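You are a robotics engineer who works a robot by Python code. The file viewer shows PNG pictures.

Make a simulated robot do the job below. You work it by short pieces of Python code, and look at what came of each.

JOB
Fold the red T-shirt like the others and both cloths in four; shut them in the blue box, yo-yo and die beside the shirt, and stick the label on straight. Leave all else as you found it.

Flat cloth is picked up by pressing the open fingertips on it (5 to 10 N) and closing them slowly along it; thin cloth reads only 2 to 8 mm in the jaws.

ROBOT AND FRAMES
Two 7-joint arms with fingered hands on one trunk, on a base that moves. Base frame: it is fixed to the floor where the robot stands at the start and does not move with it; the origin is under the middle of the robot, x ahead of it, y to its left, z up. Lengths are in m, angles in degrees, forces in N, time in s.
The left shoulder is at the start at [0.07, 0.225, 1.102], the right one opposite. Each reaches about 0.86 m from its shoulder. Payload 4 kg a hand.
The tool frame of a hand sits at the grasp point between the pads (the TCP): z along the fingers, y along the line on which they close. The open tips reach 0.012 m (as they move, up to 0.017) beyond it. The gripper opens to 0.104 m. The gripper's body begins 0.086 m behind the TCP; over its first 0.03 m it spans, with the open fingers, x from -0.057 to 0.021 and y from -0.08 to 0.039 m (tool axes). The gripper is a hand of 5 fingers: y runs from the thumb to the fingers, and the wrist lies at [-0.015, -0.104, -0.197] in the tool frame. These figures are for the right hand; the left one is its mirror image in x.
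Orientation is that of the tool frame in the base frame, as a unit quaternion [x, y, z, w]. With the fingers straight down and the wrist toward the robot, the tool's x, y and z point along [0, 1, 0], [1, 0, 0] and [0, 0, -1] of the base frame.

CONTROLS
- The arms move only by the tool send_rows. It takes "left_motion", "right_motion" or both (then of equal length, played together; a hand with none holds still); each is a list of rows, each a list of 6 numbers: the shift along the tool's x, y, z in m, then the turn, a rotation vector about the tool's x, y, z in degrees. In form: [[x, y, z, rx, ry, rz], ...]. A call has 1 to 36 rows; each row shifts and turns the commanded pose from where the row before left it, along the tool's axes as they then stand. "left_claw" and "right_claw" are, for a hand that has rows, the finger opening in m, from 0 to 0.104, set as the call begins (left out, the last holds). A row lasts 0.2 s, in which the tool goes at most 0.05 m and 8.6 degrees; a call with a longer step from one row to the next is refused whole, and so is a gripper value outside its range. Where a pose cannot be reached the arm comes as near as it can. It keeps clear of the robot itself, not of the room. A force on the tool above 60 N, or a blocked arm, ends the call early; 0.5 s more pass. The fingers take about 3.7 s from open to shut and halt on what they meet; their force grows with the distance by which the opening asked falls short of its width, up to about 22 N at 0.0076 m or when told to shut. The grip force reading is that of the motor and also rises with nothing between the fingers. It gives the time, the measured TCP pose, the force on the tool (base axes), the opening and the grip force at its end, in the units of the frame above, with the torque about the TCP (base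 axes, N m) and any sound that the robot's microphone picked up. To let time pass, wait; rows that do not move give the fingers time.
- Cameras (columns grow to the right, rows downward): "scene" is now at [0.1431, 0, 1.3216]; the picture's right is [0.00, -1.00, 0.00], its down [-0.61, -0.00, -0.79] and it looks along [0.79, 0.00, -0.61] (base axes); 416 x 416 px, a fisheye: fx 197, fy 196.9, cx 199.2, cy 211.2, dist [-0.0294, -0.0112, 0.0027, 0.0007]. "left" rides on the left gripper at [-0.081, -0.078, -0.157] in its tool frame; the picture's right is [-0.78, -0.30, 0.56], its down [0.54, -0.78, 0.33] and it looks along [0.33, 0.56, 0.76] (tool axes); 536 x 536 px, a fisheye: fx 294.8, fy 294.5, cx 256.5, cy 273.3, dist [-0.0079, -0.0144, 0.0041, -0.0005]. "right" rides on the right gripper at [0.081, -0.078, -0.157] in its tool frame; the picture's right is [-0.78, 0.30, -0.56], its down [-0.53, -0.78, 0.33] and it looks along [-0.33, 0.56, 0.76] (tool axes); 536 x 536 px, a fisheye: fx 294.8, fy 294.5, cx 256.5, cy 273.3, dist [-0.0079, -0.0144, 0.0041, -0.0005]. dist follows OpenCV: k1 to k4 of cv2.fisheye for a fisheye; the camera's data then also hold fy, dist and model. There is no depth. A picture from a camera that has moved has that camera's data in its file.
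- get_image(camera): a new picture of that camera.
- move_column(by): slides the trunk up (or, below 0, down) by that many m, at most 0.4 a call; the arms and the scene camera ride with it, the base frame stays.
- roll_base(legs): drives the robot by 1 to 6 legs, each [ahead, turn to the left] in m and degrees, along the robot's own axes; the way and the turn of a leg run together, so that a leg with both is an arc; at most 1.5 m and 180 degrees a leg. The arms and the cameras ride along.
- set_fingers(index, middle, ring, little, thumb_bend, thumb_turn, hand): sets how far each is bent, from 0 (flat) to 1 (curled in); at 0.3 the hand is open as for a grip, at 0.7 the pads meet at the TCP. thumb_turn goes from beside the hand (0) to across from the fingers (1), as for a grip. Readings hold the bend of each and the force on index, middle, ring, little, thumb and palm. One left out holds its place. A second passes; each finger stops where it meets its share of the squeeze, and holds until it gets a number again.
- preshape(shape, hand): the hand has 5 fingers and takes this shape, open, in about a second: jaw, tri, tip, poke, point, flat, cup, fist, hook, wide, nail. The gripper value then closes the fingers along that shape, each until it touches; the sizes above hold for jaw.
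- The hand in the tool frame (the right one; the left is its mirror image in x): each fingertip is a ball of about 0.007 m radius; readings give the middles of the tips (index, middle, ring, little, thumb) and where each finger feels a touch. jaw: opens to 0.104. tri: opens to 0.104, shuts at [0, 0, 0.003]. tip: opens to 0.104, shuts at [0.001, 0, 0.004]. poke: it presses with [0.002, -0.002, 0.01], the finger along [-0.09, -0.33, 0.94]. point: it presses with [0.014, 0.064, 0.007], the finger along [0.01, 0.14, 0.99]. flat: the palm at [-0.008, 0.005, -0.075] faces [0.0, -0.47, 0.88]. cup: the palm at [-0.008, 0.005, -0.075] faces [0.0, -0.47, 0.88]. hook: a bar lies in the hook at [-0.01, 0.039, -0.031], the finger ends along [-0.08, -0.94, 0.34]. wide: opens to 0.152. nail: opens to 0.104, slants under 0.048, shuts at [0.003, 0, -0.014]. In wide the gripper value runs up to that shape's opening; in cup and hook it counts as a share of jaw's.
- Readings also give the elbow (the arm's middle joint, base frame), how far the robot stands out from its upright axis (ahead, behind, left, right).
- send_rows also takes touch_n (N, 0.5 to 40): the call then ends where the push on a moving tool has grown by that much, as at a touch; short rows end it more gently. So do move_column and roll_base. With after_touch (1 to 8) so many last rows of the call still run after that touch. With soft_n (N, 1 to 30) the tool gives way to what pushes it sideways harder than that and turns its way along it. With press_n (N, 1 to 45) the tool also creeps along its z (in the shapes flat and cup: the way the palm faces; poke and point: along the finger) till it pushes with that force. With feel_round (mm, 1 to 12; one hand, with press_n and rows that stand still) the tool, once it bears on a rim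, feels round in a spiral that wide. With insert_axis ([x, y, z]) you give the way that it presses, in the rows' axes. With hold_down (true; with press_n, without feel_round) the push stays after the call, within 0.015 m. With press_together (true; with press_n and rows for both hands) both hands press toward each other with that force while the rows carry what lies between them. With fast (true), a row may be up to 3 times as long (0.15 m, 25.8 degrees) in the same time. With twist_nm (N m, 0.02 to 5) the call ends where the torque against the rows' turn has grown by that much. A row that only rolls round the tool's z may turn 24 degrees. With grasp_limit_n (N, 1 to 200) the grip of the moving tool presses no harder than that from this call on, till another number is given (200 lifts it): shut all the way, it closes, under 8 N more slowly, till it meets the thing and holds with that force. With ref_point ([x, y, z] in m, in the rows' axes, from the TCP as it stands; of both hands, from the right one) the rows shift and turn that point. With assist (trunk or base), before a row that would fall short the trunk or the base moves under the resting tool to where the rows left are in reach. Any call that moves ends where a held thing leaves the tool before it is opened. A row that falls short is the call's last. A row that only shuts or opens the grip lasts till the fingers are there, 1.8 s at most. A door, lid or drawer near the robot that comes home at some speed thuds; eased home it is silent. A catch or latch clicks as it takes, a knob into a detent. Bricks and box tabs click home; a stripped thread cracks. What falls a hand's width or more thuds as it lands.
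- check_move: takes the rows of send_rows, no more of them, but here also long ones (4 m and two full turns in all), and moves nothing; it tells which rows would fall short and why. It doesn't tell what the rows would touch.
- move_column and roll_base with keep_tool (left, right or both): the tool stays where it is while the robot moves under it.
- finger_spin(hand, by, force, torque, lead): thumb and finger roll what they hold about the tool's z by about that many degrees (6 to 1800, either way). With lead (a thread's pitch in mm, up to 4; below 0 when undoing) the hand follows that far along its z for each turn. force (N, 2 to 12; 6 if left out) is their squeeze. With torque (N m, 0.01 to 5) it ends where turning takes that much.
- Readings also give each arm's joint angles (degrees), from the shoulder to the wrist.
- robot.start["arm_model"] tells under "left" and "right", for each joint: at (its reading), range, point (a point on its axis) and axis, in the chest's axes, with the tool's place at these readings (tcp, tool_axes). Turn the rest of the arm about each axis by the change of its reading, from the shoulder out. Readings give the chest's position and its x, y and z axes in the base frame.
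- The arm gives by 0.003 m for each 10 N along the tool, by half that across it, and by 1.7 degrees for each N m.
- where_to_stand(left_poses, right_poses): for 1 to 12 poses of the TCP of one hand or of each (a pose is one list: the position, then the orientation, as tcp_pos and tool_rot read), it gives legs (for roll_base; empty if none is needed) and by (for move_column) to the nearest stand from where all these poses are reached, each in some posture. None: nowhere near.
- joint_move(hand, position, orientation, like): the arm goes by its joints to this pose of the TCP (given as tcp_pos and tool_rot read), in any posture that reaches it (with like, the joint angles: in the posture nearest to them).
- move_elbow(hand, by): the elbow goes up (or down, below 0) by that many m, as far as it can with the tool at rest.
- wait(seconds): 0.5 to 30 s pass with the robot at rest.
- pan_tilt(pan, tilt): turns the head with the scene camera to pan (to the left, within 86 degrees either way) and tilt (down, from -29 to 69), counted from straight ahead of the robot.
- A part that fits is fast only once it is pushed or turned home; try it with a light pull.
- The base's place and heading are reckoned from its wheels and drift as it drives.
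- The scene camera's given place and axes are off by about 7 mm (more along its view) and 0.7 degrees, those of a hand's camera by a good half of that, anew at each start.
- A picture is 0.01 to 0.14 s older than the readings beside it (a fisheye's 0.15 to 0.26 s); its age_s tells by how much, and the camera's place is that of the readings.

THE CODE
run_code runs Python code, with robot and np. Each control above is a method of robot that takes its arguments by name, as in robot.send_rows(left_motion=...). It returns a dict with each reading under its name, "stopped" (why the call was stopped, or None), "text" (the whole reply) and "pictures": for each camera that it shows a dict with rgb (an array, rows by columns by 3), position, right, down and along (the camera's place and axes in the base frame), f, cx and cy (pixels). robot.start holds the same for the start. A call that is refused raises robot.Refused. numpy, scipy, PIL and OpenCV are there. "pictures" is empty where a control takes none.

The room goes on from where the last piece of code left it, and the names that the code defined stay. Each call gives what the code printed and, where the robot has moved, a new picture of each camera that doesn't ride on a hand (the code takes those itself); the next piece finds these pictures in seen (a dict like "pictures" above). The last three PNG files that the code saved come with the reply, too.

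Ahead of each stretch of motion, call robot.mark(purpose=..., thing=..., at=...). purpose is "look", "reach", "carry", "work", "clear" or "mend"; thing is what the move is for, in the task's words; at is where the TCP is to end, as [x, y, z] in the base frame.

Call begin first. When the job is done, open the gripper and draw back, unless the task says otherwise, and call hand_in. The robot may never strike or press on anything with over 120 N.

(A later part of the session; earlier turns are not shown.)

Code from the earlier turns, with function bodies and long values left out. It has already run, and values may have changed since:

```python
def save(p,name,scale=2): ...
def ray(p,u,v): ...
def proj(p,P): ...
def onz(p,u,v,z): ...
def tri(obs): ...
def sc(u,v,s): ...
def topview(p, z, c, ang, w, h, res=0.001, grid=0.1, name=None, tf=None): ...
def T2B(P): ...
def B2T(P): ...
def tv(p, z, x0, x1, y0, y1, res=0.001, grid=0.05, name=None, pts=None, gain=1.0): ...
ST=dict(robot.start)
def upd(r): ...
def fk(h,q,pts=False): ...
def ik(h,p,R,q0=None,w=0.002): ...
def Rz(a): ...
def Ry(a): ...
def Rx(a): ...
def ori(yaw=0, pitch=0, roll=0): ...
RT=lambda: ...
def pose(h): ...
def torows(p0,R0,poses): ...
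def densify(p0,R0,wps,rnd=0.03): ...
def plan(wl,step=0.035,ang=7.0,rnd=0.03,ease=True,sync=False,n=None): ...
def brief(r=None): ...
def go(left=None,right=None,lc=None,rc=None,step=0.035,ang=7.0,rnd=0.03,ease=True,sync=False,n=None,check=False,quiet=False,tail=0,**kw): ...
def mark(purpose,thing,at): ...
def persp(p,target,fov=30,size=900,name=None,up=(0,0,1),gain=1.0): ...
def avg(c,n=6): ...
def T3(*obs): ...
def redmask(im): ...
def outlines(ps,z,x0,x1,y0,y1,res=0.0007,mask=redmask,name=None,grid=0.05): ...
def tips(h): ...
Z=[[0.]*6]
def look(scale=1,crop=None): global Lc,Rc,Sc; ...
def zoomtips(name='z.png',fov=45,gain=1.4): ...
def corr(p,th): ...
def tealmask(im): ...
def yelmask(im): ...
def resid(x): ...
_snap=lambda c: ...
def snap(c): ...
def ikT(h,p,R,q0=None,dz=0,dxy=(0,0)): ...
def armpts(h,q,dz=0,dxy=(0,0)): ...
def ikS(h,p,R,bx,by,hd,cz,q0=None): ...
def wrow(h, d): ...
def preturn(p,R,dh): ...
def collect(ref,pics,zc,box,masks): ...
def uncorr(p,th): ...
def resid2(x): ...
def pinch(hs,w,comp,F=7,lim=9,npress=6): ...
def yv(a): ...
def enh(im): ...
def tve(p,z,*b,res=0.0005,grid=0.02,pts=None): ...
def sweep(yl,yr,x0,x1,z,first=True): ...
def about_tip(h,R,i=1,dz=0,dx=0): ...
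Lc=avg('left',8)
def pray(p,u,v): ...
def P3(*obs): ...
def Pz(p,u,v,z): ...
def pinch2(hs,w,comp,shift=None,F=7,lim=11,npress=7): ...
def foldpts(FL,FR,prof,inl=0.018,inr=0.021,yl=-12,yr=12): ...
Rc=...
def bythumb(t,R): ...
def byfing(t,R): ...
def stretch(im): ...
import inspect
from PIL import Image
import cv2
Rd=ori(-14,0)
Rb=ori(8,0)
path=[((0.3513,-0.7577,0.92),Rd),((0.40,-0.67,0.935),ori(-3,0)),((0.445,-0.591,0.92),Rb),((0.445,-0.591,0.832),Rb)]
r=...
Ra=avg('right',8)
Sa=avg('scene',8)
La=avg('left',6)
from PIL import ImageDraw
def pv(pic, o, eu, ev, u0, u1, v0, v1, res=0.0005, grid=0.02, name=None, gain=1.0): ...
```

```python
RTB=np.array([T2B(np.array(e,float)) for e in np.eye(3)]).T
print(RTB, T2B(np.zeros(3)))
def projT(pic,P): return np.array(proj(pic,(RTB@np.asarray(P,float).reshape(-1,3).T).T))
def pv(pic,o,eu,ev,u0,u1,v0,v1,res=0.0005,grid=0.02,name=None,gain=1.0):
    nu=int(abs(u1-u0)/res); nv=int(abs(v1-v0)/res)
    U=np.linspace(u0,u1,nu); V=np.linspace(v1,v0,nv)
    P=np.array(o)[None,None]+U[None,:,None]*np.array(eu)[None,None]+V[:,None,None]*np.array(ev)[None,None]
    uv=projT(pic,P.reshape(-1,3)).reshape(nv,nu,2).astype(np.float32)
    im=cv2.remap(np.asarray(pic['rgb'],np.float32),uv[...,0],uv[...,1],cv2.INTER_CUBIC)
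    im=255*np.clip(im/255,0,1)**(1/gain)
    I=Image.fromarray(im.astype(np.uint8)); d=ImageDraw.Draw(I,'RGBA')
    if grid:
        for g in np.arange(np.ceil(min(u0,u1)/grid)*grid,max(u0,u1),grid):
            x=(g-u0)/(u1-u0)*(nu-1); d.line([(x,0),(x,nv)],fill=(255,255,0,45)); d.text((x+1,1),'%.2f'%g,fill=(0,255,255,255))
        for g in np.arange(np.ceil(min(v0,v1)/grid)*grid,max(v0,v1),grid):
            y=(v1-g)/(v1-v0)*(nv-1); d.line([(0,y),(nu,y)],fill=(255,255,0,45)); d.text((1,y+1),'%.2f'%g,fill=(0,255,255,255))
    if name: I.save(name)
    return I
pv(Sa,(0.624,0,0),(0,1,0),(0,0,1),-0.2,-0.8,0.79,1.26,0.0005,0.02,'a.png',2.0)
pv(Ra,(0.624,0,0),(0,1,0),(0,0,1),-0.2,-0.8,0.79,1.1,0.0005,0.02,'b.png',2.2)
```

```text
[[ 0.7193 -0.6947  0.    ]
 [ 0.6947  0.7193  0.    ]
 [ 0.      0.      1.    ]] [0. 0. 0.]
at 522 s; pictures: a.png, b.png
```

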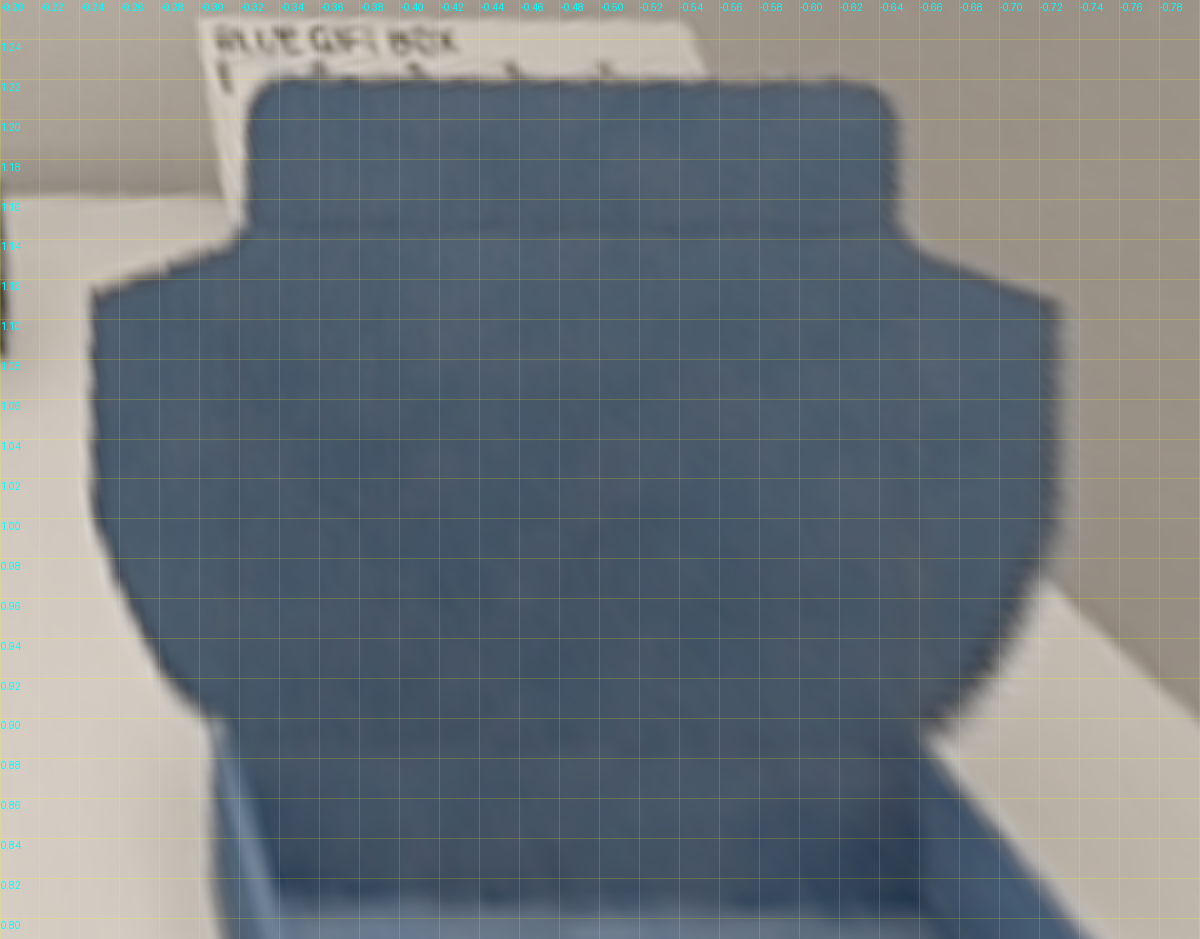

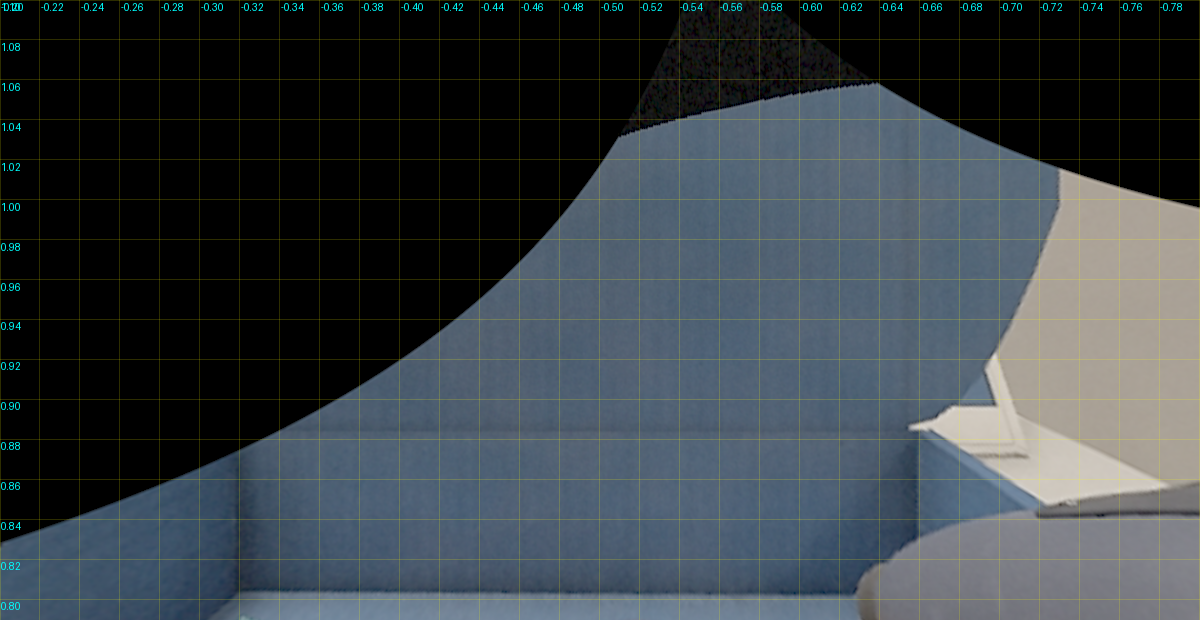

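```python
pl,Rl=pose('left'); pr,Rr=pose('right')
I1=pv(La,pl+Rl[:,0]*(-0.008),Rl[:,1],Rl[:,2],-0.09,0.09,-0.13,0.03,0.00025,0.01,None,2.0)
I2=pv(Ra,pr+Rr[:,0]*(0.008),Rr[:,1],Rr[:,2],-0.09,0.09,-0.13,0.03,0.00025,0.01,None,2.2)
Image.fromarray(np.hstack([np.array(I1),np.array(I2)])).save('a.png')
print(ST['trunk travel left (down, up)'],ST['stands out'])
am=robot.start['arm_model']
print(am['right'] if not isinstance(am['right'],dict) else {k:v for k,v in am['right'].items()})
```

```text
[-0.804, 0.136] [0.68, 0.27, 0.49, 0.62]
{'at': [67.81, 58.16, -38.76, 139.81, 69.33, -108.04, 65.07], 'range': [[-66.0, 170.0], [-23.0, 147.0], [-147.0, 147.0], [2.0, 144.0], [-164.0, 164.0], [-115.0, 115.0], [-172.0, 172.0]], 'point': [[0.0698, -0.155, 0.0001], [0.0698, -0.225, 0.0001], [0.1182, -0.3091, -0.0196], [0.2468, -0.4987, -0.0552], [0.2785, -0.4191, -0.0014], [0.3068, -0.2374, 0.1016], [0.3399, -0.2374, 0.0577]], 'axis': [[0.0, -1.0, 0.0], [-0.3776, 0.0, -0.926], [0.4886, -0.8495, -0.1992], [-0.3771, -0.4114, 0.8298], [0.1345, 0.8621, 0.4886], [0.7243, -0.4221, 0.5453], [0.6014, -0.0003, -0.799]], 'slides': [False, False, False, False, False, False, False], 'tcp': [0.4112, -0.2224, -0.0957], 'tool_axes': [[0.0007, 1.0, 0.0002], [1.0, -0.0007, -0.0006], [-0.0006, 0.0002, -1.0]]}
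at 522 s; pictures: a.png
```

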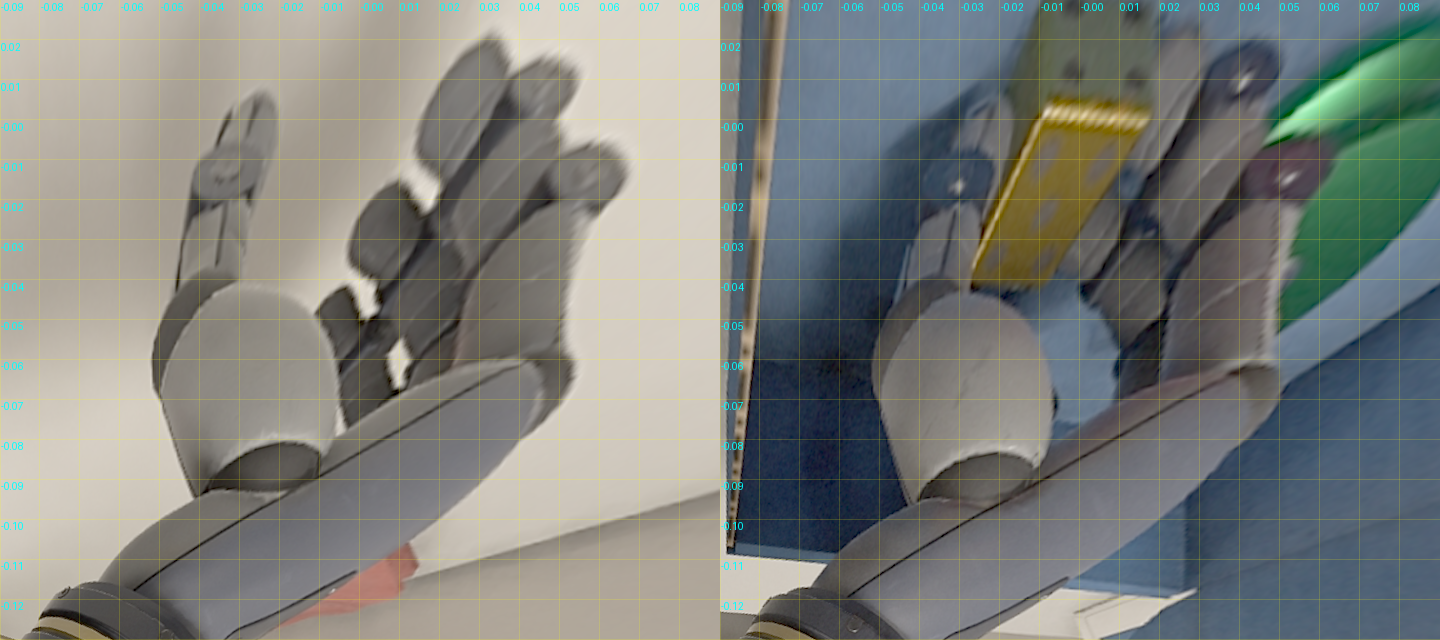

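```python
from scipy.spatial.transform import Rotation as Rot
LX=0.6255; HZ=0.884; CY={'left':-0.324,'right':-0.654}; SG={'left':1,'right':-1}
def hR(h,a,pitch=0):
    s=SG[h]; ar=np.radians(a)
    z=np.array([np.cos(ar),-s*np.sin(ar),0]); y=np.array([np.sin(ar),s*np.cos(ar),0])
    R=np.array([np.cross(y,z),y,z]).T
    return Ry(pitch)@R if pitch else R
def lidpt(h,u,v,s,tau):
    t=np.radians(tau)
    return np.array([LX - s*np.sin(t)+v*np.cos(t), CY[h]+SG[h]*u, HZ+s*np.cos(t)+v*np.sin(t)])
def byF(h,u,v,a,g=0.032,s=0.195,tau=0,pitch=0):
    R=hR(h,a,pitch); F=lidpt(h,u,v,s,tau)
    return (F-R@np.array([0,g,0.004]),R)
def Fedge(phi,a,slack=0.003):
    ph=np.radians(phi); ar=np.radians(a)
    E=np.array([0.076*np.cos(ph)+0.0015*np.sin(ph)+slack,-0.076*np.sin(ph)+0.0015*np.cos(ph)])
    d=-0.008*np.array([np.cos(ar),np.sin(ar)])+0.029*np.array([-np.sin(ar),np.cos(ar)])
    return E+d
def Fface(phi,w):
    ph=np.radians(phi); return w*np.array([np.cos(ph),-np.sin(ph)])+0.0085*np.array([np.sin(ph),np.cos(ph)])
print(Fedge(0,30),Fedge(22,8),Fedge(50,10),Fface(50,0.042),Fface(98,0.046))
def keys(h):
    return [byF(h,0.10,-0.06,30),byF(h,*Fedge(0,30),30),byF(h,*Fedge(22,8),8),byF(h,*Fface(55,0.042),10),byF(h,*Fface(98,0.046),18),byF(h,*Fface(95,0.046),18,g=0.0085,tau=45)]
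def pq(p,R): return list(map(float,T2B(np.array(p))))+list(map(float,Rot.from_matrix(RTB@R).as_quat()))
print(Ry(10)@np.array([1,0,0]))
for h in ('left','right'):
    for p,R in keys(h): print(h,p,ikT(h,p,R))
r=robot.where_to_stand(left_poses=[pq(*k) for k in keys('left')],right_poses=[pq(*k) for k in keys('right')]); print(r['text'][:600])
```

```text
[0.0576 0.0226] [0.0621 0.0005] [ 0.0401 -0.0301] [ 0.0335 -0.0267] [ 0.002  -0.0467]
[ 0.9848  0.     -0.1736]
left [ 0.546  -0.2497  1.079 ] (array([ 11,  -8, -65,  96, -77, -70, 162]), np.float64(0.0), np.float64(0.0))
left [ 0.6287 -0.2921  1.079 ] (array([ 26, -15, -65,  75, -69, -70, 170]), np.float64(0.0), np.float64(0.0))
left [ 0.6176 -0.2931  1.079 ] (array([ 33, -21, -74,  68, -62, -95, 170]), np.float64(0.0182), np.float64(6.8))
left [ 0.5865 -0.3238  1.079 ] (array([ 33, -21, -80,  71, -61, -97, 170]), np.float64(0.0235), np.float64(8.2))
left [ 0.5651 -0.3512  1.079 ] (array([ 30, -21, -81,  73, -62, -92, 170]), np.float64(0.02), np.float64(6.9))
left [ 0.4483 -0.3264  0.989 ] (array([  1, -21, -76,  73, -90, -88, 170]), np.float64(0.0142), np.float64(8.0))
right [ 0.546  -0.7283  1.079 ] (array([ -3,  18,  62,  91,  88, -50,  20]), np.float64(0.0), np.float64(0.0))
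right [ 0.6287 -0.6859  1.079 ] (array([  0,  20,  47,  90,  83, -35,  25]), np.float64(0.0), np.float64(0.0))
right [ 0.6176 -0.6849  1.079 ] (array([ -3,  12,  40, 103,  19, -18,  84]), np.float64(0.0), np.float64(0.0))
right [ 0.5865 -0.6542  1.079 ] (array([-10,   9,  39, 110,  18, -18,  86]), np.float64(0.0), np.float64(0.0))
right [ 0.5651 -0.6268  1.079 ] (array([-18,  12,  38, 114,  39, -16,  73]), np.float64(0.0), np.float64(0.0))
right [ 0.4483 -0.6516  0.989 ] (array([-23,  -3,  55, 105, 110, -30,  -3]), np.float64(0.0), np.float64(0.0))
legs: [[0.0, -56.3], [0.2704, 0.0], [0.0, 56.3]]
by: 0.0
at 522 s; pictures: scene
```

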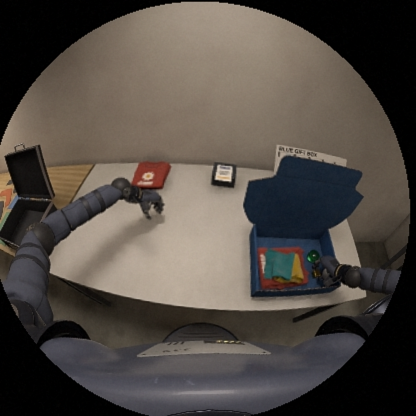

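```python
for st in [(-0.02,-0.49,0,1.309),(0.02,-0.49,0,1.309),(-0.02,-0.40,-8,1.309),(0.0,-0.40,0,1.309)]:
    print('STANCE',st)
    for h in ('left','right'):
        for p,R in keys(h)[1:]:
            print(h,ikS(h,p,R,*st))
```

```text
STANCE (-0.02, -0.49, 0, 1.309)
left [  6   1  -4 102 -30 -22 119] e=0.000 a=0 elbow [ 0.11 -0.26  0.98] wrist [ 0.41 -0.28  1.06]
left [ 10   3 -21  99 -70 -53 158] e=0.000 a=0 elbow [ 0.13 -0.26  0.99] wrist [ 0.41 -0.37  1.06]
left [  7   3 -26 104 -71 -56 157] e=0.000 a=0 elbow [ 0.11 -0.26  0.98] wrist [ 0.37 -0.39  1.06]
left [  2   3 -25 109 -68 -49 154] e=0.000 a=0 elbow [ 0.08 -0.26  0.98] wrist [ 0.35 -0.39  1.06]
left [-25  -2 -17 115 -90 -33 170] e=0.005 a=4 elbow [-0.07 -0.28  1.  ] wrist [ 0.23 -0.36  0.99]
right [  6   0  -4 102 -31 -22 120] e=0.000 a=0 elbow [ 0.11 -0.72  0.98] wrist [ 0.41 -0.69  1.06]
right [ 11   3 -21  99 -70 -54 158] e=0.000 a=0 elbow [ 0.13 -0.72  0.99] wrist [ 0.41 -0.61  1.06]
right [  7   3 -26 104 -71 -57 157] e=0.000 a=0 elbow [ 0.11 -0.72  0.98] wrist [ 0.37 -0.59  1.06]
right [  2   3 -26 109 -69 -49 154] e=0.000 a=0 elbow [ 0.08 -0.72  0.98] wrist [ 0.35 -0.59  1.06]
right [-25  -2 -17 115 -90 -34 170] e=0.005 a=4 elbow [-0.07 -0.7   1.  ] wrist [ 0.23 -0.61  0.99]
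STANCE (0.02, -0.49, 0, 1.309)
left [  0   1  -4 110 -30 -23 119] e=0.000 a=0 elbow [ 0.11 -0.26  0.98] wrist [ 0.41 -0.28  1.06]
left [  4   4 -22 107 -71 -55 156] e=0.000 a=0 elbow [ 0.13 -0.25  0.98] wrist [ 0.41 -0.37  1.06]
left [  1   4 -27 111 -73 -58 157] e=0.000 a=0 elbow [ 0.11 -0.25  0.98] wrist [ 0.37 -0.39  1.06]
left [ -5   4 -27 116 -71 -50 154] e=0.000 a=0 elbow [ 0.08 -0.25  0.98] wrist [ 0.35 -0.39  1.06]
left [-31   2 -20 120 -90 -38 170] e=0.008 a=5 elbow [-0.06 -0.26  1.02] wrist [ 0.23 -0.36  1.  ]
right [  0   1  -4 110 -31 -23 120] e=0.000 a=0 elbow [ 0.11 -0.72  0.98] wrist [ 0.41 -0.69  1.06]
right [  4   4 -22 107 -71 -55 156] e=0.000 a=0 elbow [ 0.13 -0.73  0.98] wrist [ 0.41 -0.61  1.06]
right [  1   4 -28 111 -73 -58 157] e=0.000 a=0 elbow [ 0.11 -0.73  0.98] wrist [ 0.37 -0.59  1.06]
right [ -4   4 -28 115 -71 -50 154] e=0.000 a=0 elbow [ 0.08 -0.73  0.98] wrist [ 0.35 -0.59  1.06]
right [-30   2 -21 120 -90 -38 170] e=0.008 a=5 elbow [-0.06 -0.72  1.01] wrist [ 0.23 -0.61  1.  ]
STANCE (-0.02, -0.4, -8, 1.309)
left [  3  -1  -8 106 -53 -30 139] e=0.000 a=0 elbow [ 0.12 -0.2   0.98] wrist [ 0.41 -0.28  1.06]
left [ 11   3 -27  99 -74 -66 161] e=0.000 a=0 elbow [ 0.16 -0.19  0.99] wrist [ 0.41 -0.37  1.06]
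left [  9   2 -32 102 -76 -70 160] e=0.000 a=0 elbow [ 0.15 -0.19  0.99] wrist [ 0.37 -0.39  1.06]
left [  5   3 -34 107 -75 -64 159] e=0.000 a=0 elbow [ 0.13 -0.19  0.98] wrist [ 0.35 -0.39  1.06]
left [-18   4 -33 112 -90 -60 170] e=0.007 a=4 elbow [-0.   -0.16  0.99] wrist [ 0.23 -0.36  1.  ]
right [ 13   5  -4  95  -6 -17 102] e=0.000 a=0 elbow [ 0.1  -0.67  0.99] wrist [ 0.41 -0.69  1.06]
right [ 12   0 -14  95 -64 -39 152] e=0.000 a=0 elbow [ 0.11 -0.64  0.99] wrist [ 0.41 -0.61  1.06]
right [  7   1 -18 102 -64 -41 151] e=0.000 a=0 elbow [ 0.08 -0.64  0.98] wrist [ 0.37 -0.59  1.06]
right [  2   0 -16 107 -57 -33 142] e=0.000 a=0 elbow [ 0.05 -0.63  0.98] wrist [ 0.35 -0.59  1.06]
right [-12  25 -32 111 102  48   4] e=0.000 a=0 elbow [-0.04 -0.76  1.01] wrist [ 0.23 -0.61  0.97]
STANCE (0.0, -0.4, 0, 1.309)
left [  6  -1 -18 103 -55 -31 142] e=0.000 a=0 elbow [ 0.12 -0.19  0.98] wrist [ 0.41 -0.28  1.06]
left [ 14   0 -36  95 -74 -68 162] e=0.000 a=0 elbow [ 0.17 -0.18  0.99] wrist [ 0.41 -0.37  1.06]
left [ 12   0 -41  99 -76 -71 161] e=0.000 a=0 elbow [ 0.15 -0.19  0.99] wrist [ 0.37 -0.39  1.06]
left [  8   1 -42 104 -74 -65 159] e=0.000 a=0 elbow [ 0.13 -0.18  0.98] wrist [ 0.35 -0.39  1.06]
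left [-15   5 -42 110 -90 -61 170] e=0.006 a=4 elbow [-0.   -0.16  0.99] wrist [ 0.23 -0.36  0.99]
right [  3   8   6 105  -2 -19  99] e=0.000 a=0 elbow [ 0.11 -0.67  0.98] wrist [ 0.41 -0.69  1.06]
right [  3   1  -4 106 -62 -38 147] e=0.000 a=0 elbow [ 0.11 -0.63  0.98] wrist [ 0.41 -0.61  1.06]
right [ -2   2  -9 112 -64 -41 149] e=0.000 a=0 elbow [ 0.08 -0.63  0.98] wrist [ 0.37 -0.59  1.06]
right [ -7   0  -7 117 -56 -32 141] e=0.000 a=0 elbow [ 0.05 -0.62  0.98] wrist [ 0.35 -0.59  1.06]
right [-21  32 -28 117 100  56  10] e=0.000 a=0 elbow [-0.02 -0.79  1.04] wrist [ 0.23 -0.61  0.97]
at 522 s; pictures: none, as the robot has not moved
```

```python
S0=robot.start['pictures']['scene']
print([k for k in S0.keys()])
try:
    t=tv(S0,0.0,-0.6,0.7,-1.4,0.3,0.002,grid=0.1,name='a.png',gain=1.6)
except Exception as e: print(e)
Image.fromarray(S0['rgb']).resize((832,832),Image.BICUBIC).save('b.png')
```

```text
['position', 'right', 'down', 'along', 'f', 'cx', 'cy', 'fy', 'dist', 'model', 'age_s', 'rgb']
at 522 s; pictures: a.png, b.png
```

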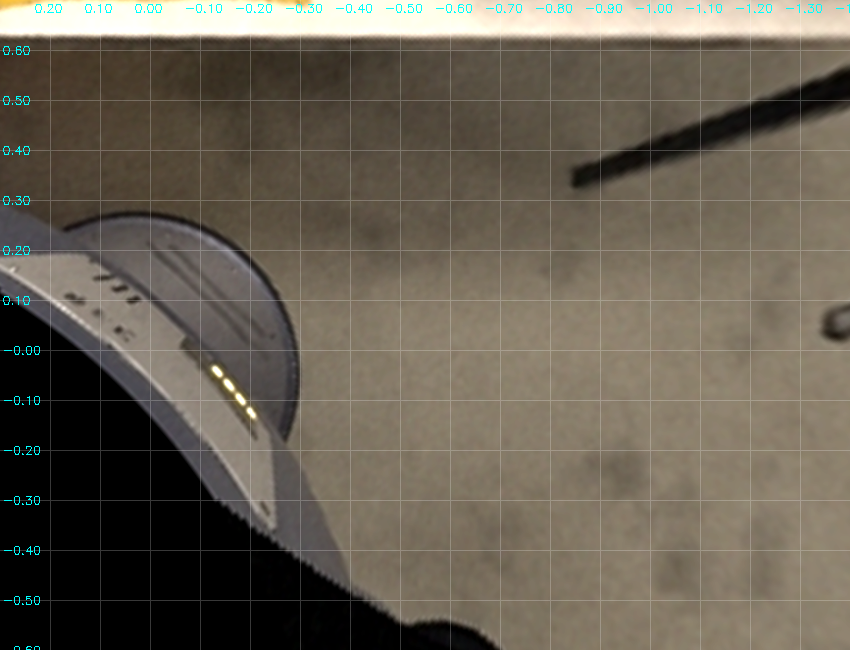

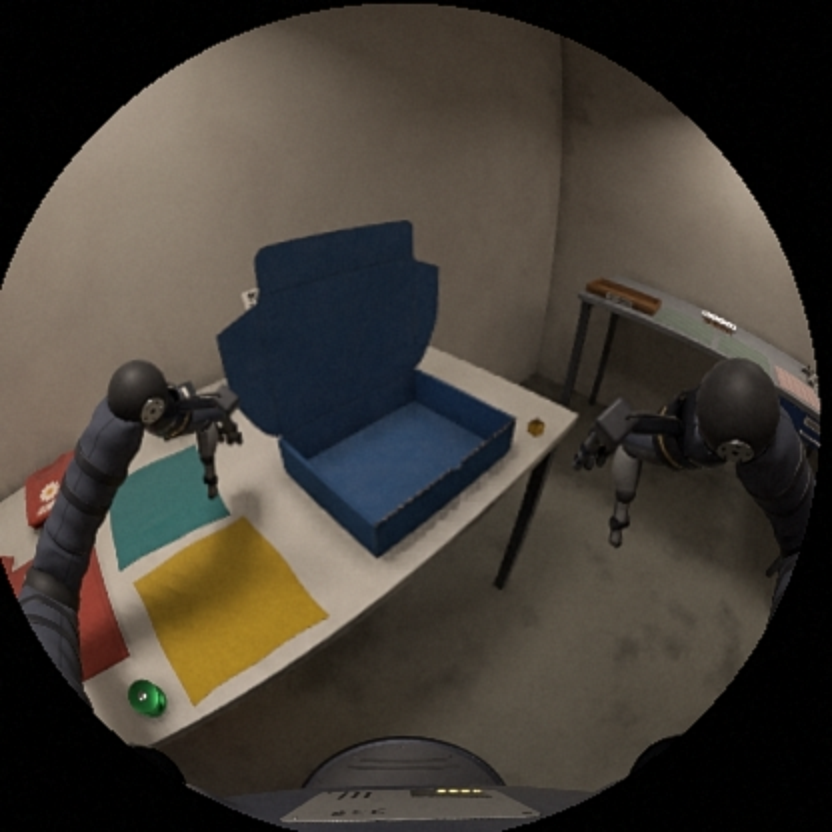

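```python
def rel(f,l,z): 
    hd=np.radians(5.4); return np.array([0.0563+f*np.cos(hd)-l*np.sin(hd),-0.152+f*np.sin(hd)+l*np.cos(hd),z])
cL=(rel(0.46,0.24,1.07),Rz(5.4)@hR('left',32,10)); cR=(rel(0.45,-0.26,1.07),Rz(5.4)@hR('right',32,10))
print(cL[0],cR[0])
pR=[((0.445,-0.591,0.94),Rb),cR]
pL=[((0.64,0.09,0.93),None),cL]
r=go(left=pL,right=pR,check=True,step=0.035,ang=7); print(r['text'][:900])
```

```text
[0.4917 0.1302 1.07  ] [ 0.5288 -0.3685  1.07  ]
22 rows: every row is in reach
left fingertips at the last pose, as now bent (base frame): [[0.261, 0.459, 1.073], [0.259, 0.457, 1.056], [0.253, 0.455, 1.04], [0.239, 0.451, 1.027], [0.274, 0.412, 1.072]]
right fingertips at the last pose, as now bent (base frame): [[0.655, 0.103, 1.076], [0.652, 0.101, 1.058], [0.62, 0.034, 1.055], [0.617, 0.027, 1.044], [0.616, 0.107, 1.071]]
every row is in reach
left fingertips at the last pose, as now bent (base frame): [[0.261, 0.459, 1.073], [0.259, 0.457, 1.056], [0.253, 0.455, 1.04], [0.239, 0.451, 1.027], [0.274, 0.412, 1.072]]
right fingertips at the last pose, as now bent (base frame): [[0.655, 0.103, 1.076], [0.652, 0.101, 1.058], [0.62, 0.034, 1.055], [0.617, 0.027, 1.044], [0.616, 0.107, 1.071]]
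at 522 s; pictures: scene
```

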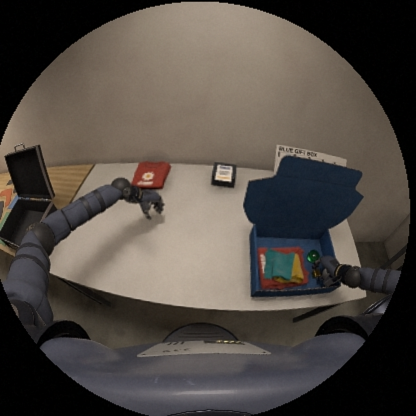

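```python
mark('clear','die',tuple(cR[0]))
r=robot.send_rows(right_motion=Z*1,right_claw=0.046); upd(r)
r=go(left=pL,right=pR,lc=0.05,step=0.035,ang=7)
print(r['stopped'], B2T(ST['left_elbow']),B2T(ST['right_elbow']))
look()
```

```text
> left joints allow a turn about the tool's z of: [310.0, -110.0]
 > right joints allow a turn about the tool's z of: [30.0, -290.0]
l [0.4907 0.1297 1.0703] z [ 0.88 -0.44 -0.15] y [ 0.44  0.9  -0.09] F [-2.2 -1.6 -1.4] w 0.0478 gf 0.1 ff [0.1, 0.0, 0.0, 0.0, 0.0, 0.1] q [-27  11   2 137 -13 -32 112]
r [ 0.5279 -0.3695  1.0713] z [ 0.78  0.61 -0.14] y [ 0.6  -0.79 -0.1 ] F [-2.  -4.3  2.4] w 0.0461 gf 0.0 ff [0.0, 0.0, 0.0, 0.0, 0.1, 0.1] q [ 23  76 -76 137 134  72  18]
t 528.3 chest [ 0.0563 -0.152   1.3087] hd 5.4
None [-0.0305  0.1282  1.011 ] [ 0.2219 -0.6786  1.218 ]
at 528 s; pictures: scene, h.png
```

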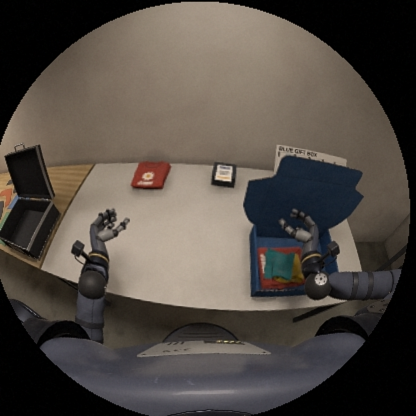

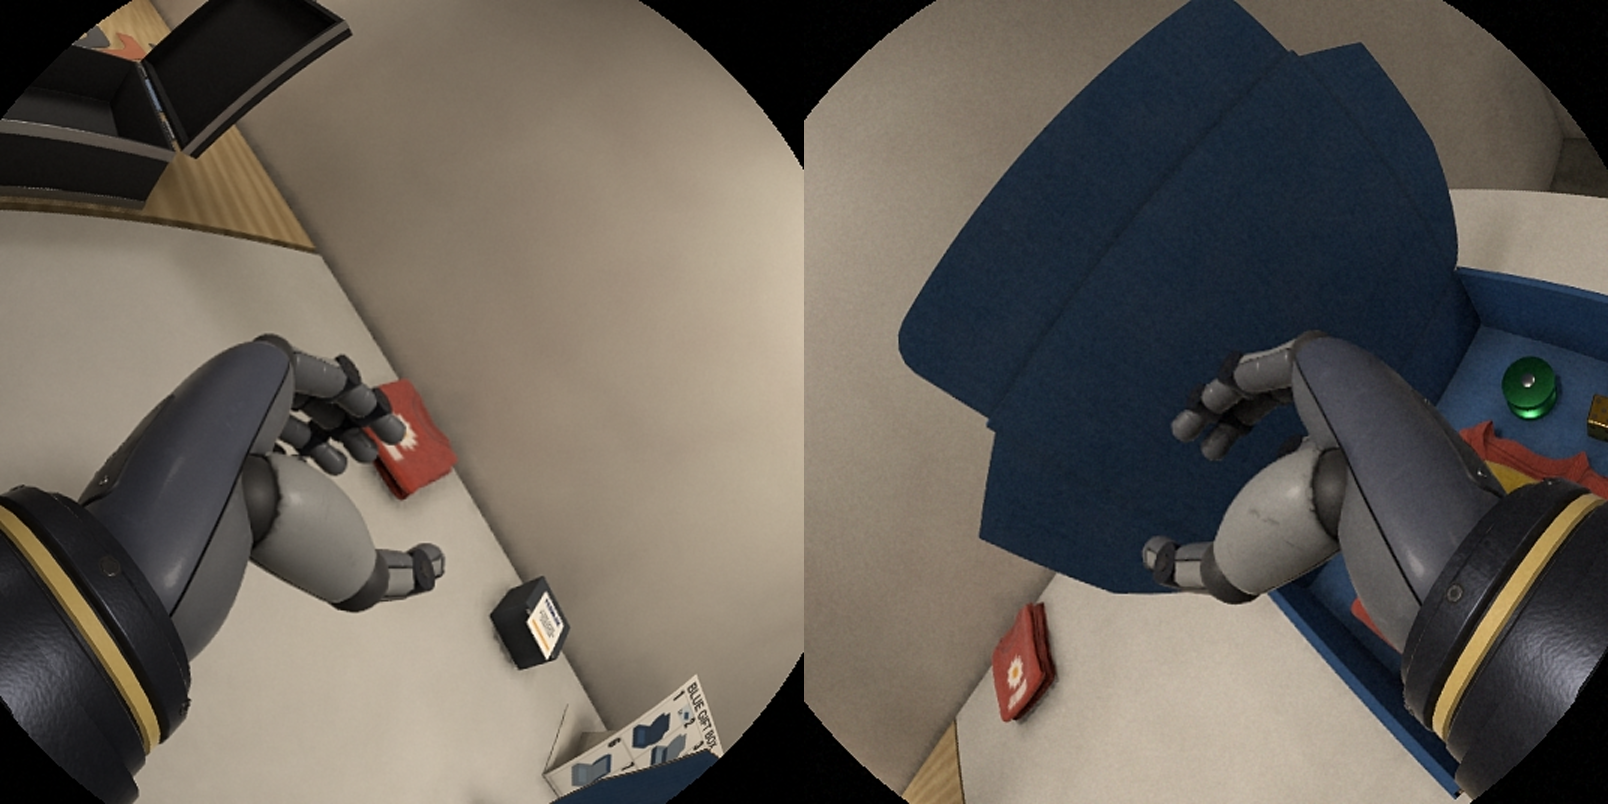

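```python
Ra=avg('right',6); Sa=avg('scene',6); La=avg('left',6)
pv(Ra,(0.624,0,0),(0,1,0),(0,0,1),-0.2,-0.8,0.79,1.26,0.0005,0.02,'a.png',2.2)
S_=Sa
pts={'Ltip':((980-804,538),(0.624,-0.246,1.115)),'Rtip':((1361-804,43),(0.624,-0.731,1.109))}
def drive(legs,st=(0.0563,-0.152,5.4),n=20):
    x,y,h=st; out=[]
    for d,t in legs:
        for i in range(n):
            hm=np.radians(h+t/n/2); x+=d/n*np.cos(hm); y+=d/n*np.sin(hm); h+=t/n; out.append((x,y,h))
    return np.array(out)
for legs in ([[-0.14,45],[-0.24,15],[-0.04,-45],[0.16,-20.4]],[[-0.12,55],[-0.26,5],[-0.03,-50],[0.12,-15.4]]):
    o=drive(legs); print(o[-1])
    for nm,P in (('relb',B2T(ST['right_elbow'])),('rf',tips('right')[0]),('lf',tips('left')[0])):
        d=Rz(-5.4)@(P-np.array([0.0563,-0.152,0]))
        W=np.array([np.array([x,y,0])+Rz(h)@d for x,y,h in o]); k=W[:,0].argmax(); print(nm,W[k],W[-1])
```

```text
[-0.0634 -0.4169  0.    ]
relb [ 0.4252 -0.4711  1.218 ] [ 0.0519 -0.9568  1.218 ]
rf [ 0.5549 -0.3341  1.0765] [ 0.4067 -0.7011  1.0765]
lf [0.4893 0.1735 1.0728] [ 0.4161 -0.1521  1.0728]
[-0.0626 -0.4489  0.    ]
relb [ 0.4857 -0.3811  1.218 ] [ 0.0527 -0.9887  1.218 ]
rf [ 0.5643 -0.2726  1.0765] [ 0.4075 -0.7331  1.0765]
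lf [0.4874 0.1775 1.0728] [ 0.4169 -0.184   1.0728]
at 528 s; pictures: a.png
```

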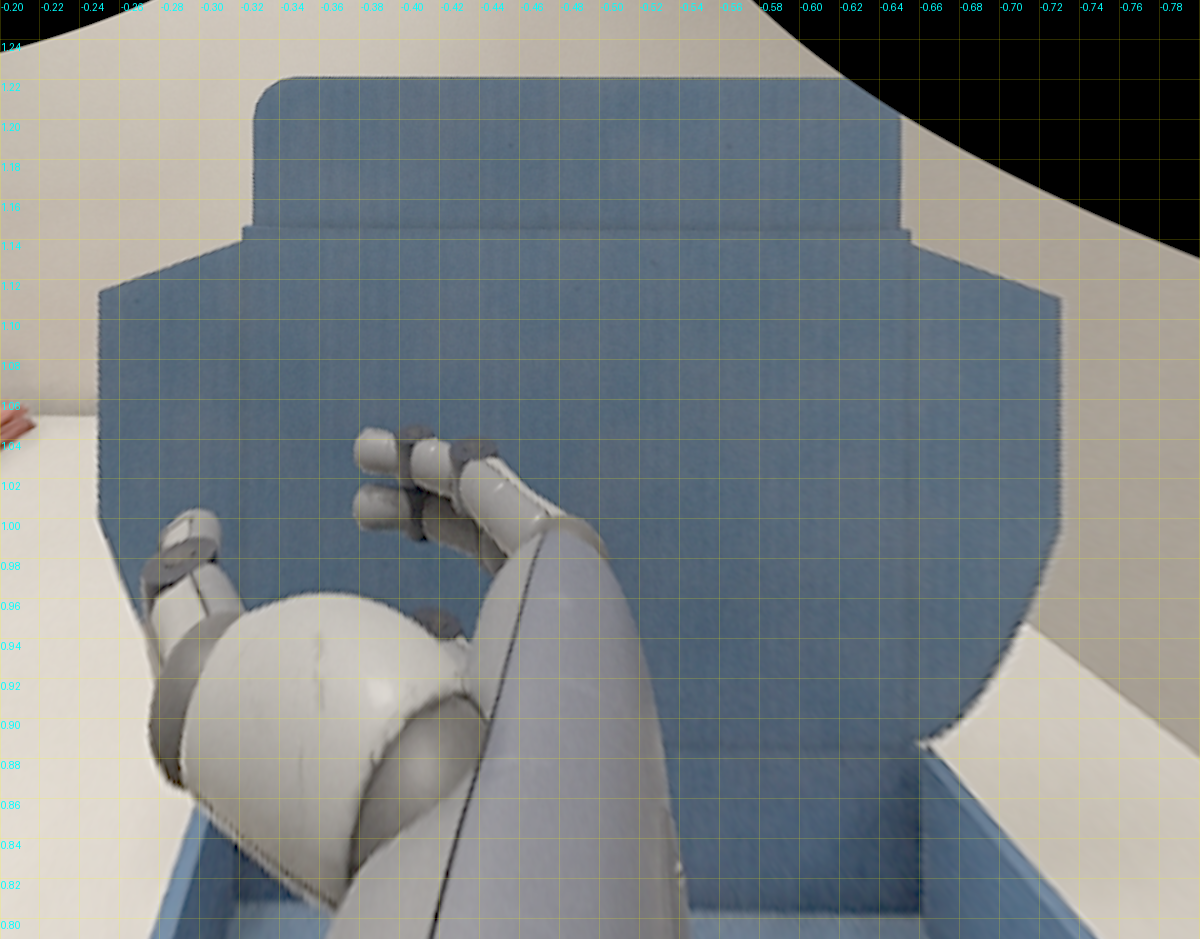

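```python
legs=[[-0.12,55],[-0.31,5],[-0.03,-50],[0.16,-15.4]]
print(drive(legs)[-1])
mark('reach','blue box lid flaps',(0.41,-0.75,1.07))
r=robot.roll_base(legs=legs); upd(r); print(r['stopped']); brief(r)
Ra=avg('right',4); Sa=avg('scene',6); La=avg('left',4)
look()
pv(Sa,(0.624,0,0),(0,1,0),(0,0,1),-0.2,-0.8,0.79,1.26,0.0007,0.02,'a.png',2.0)
```

```text
[-0.0459 -0.4881  0.    ]
None
l [ 0.4118 -0.2432  1.0705] z [ 0.83 -0.53 -0.15] y [ 0.53  0.85 -0.09] F [-1.7 -1.2  0.3] w 0.0478 gf 0.1 ff [0.0, 0.0, 0.0, 0.0, 0.0, 0.0] q [-27  11   2 137 -12 -31 112]
r [ 0.4007 -0.7429  1.0712] z [ 0.83  0.53 -0.14] y [ 0.53 -0.85 -0.1 ] F [-0.9 -3.9  2. ] w 0.0461 gf 0.0 ff [0.0, 0.0, 0.0, 0.1, 0.0, 0.0] q [ 23  76 -76 137 134  72  18]
t 536.6 chest [-0.0479 -0.4817  1.3087] hd 0.0
at 537 s; pictures: scene, h.png, a.png
```

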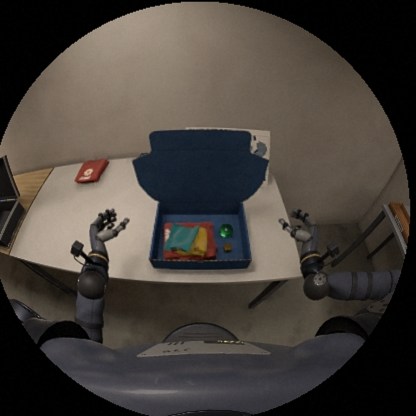

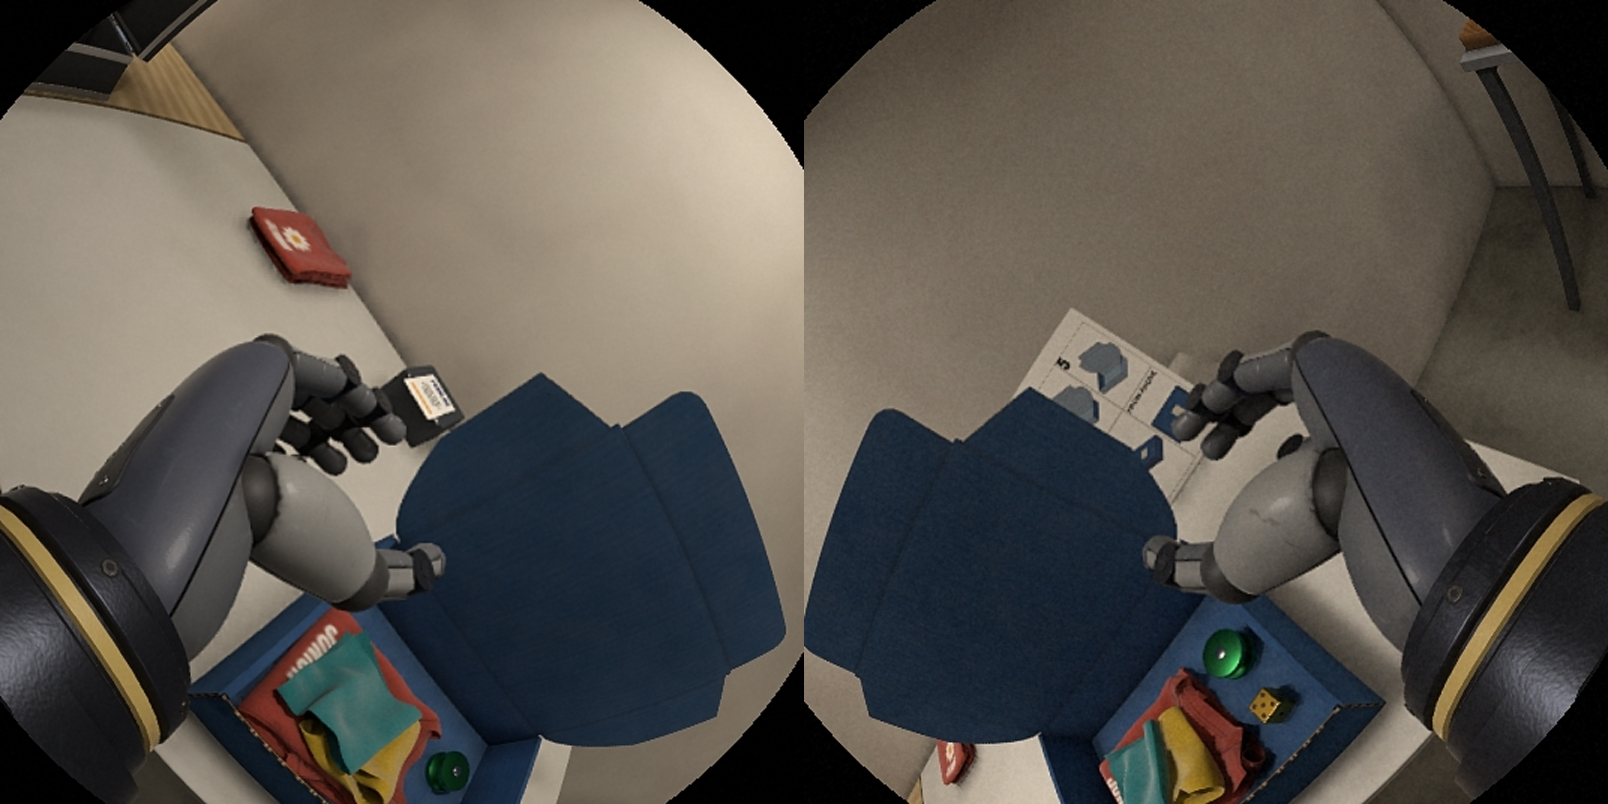

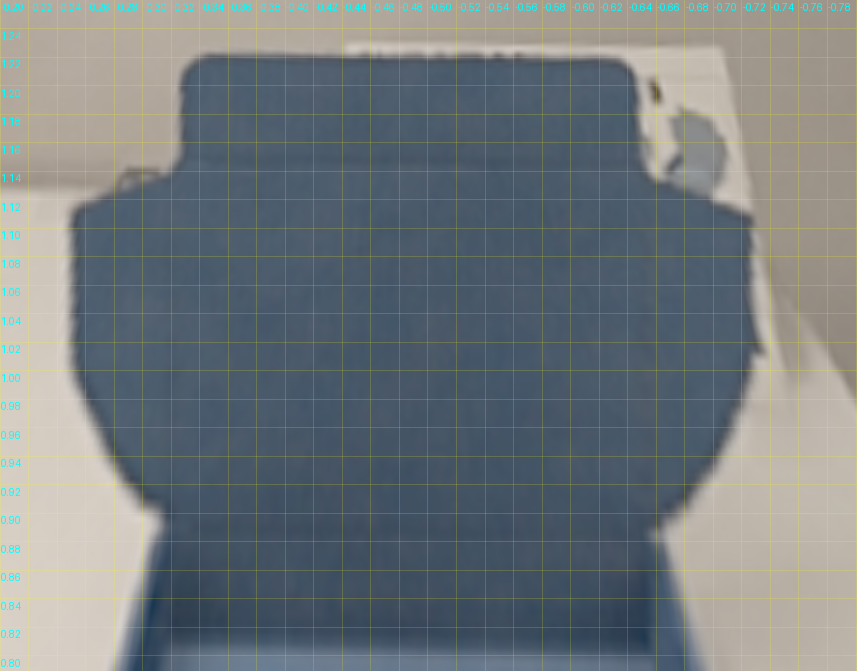

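```python
print(T3((Lc,541,373,1.5),(Rc,869-804,717,1.5)))
print(T3((Lc,717,717,1.5),(Rc,1029-804,387,1.5)))
I1=pv(La,(0.624,0,0),(0,1,0),(0,0,1),-0.2,-0.8,0.86,1.24,0.0005,0.02,'a.png',2.2)
I2=pv(Ra,(0.624,0,0),(0,1,0),(0,0,1),-0.2,-0.8,0.86,1.24,0.0005,0.02,'b.png',2.2)
I3=pv(La,(0,0,0.884),(0,1,0),(1,0,0),-0.28,-0.5,0.33,0.66,0.0004,0.02,None,2.0)
I4=pv(Ra,(0,0,0.884),(0,1,0),(1,0,0),-0.48,-0.7,0.33,0.66,0.0004,0.02,None,2.0)
Image.fromarray(np.hstack([np.array(I3),np.array(I4)])).save('c.png')
```

```text
(array([ 0.6238, -0.245 ,  1.1141]), [[-0.3, 0.2], [-0.2, -0.2]])
(array([ 0.6185, -0.7261,  1.1141]), [[-0.0, -0.0], [-0.0, -0.0]])
at 537 s; pictures: a.png, b.png, c.png
```

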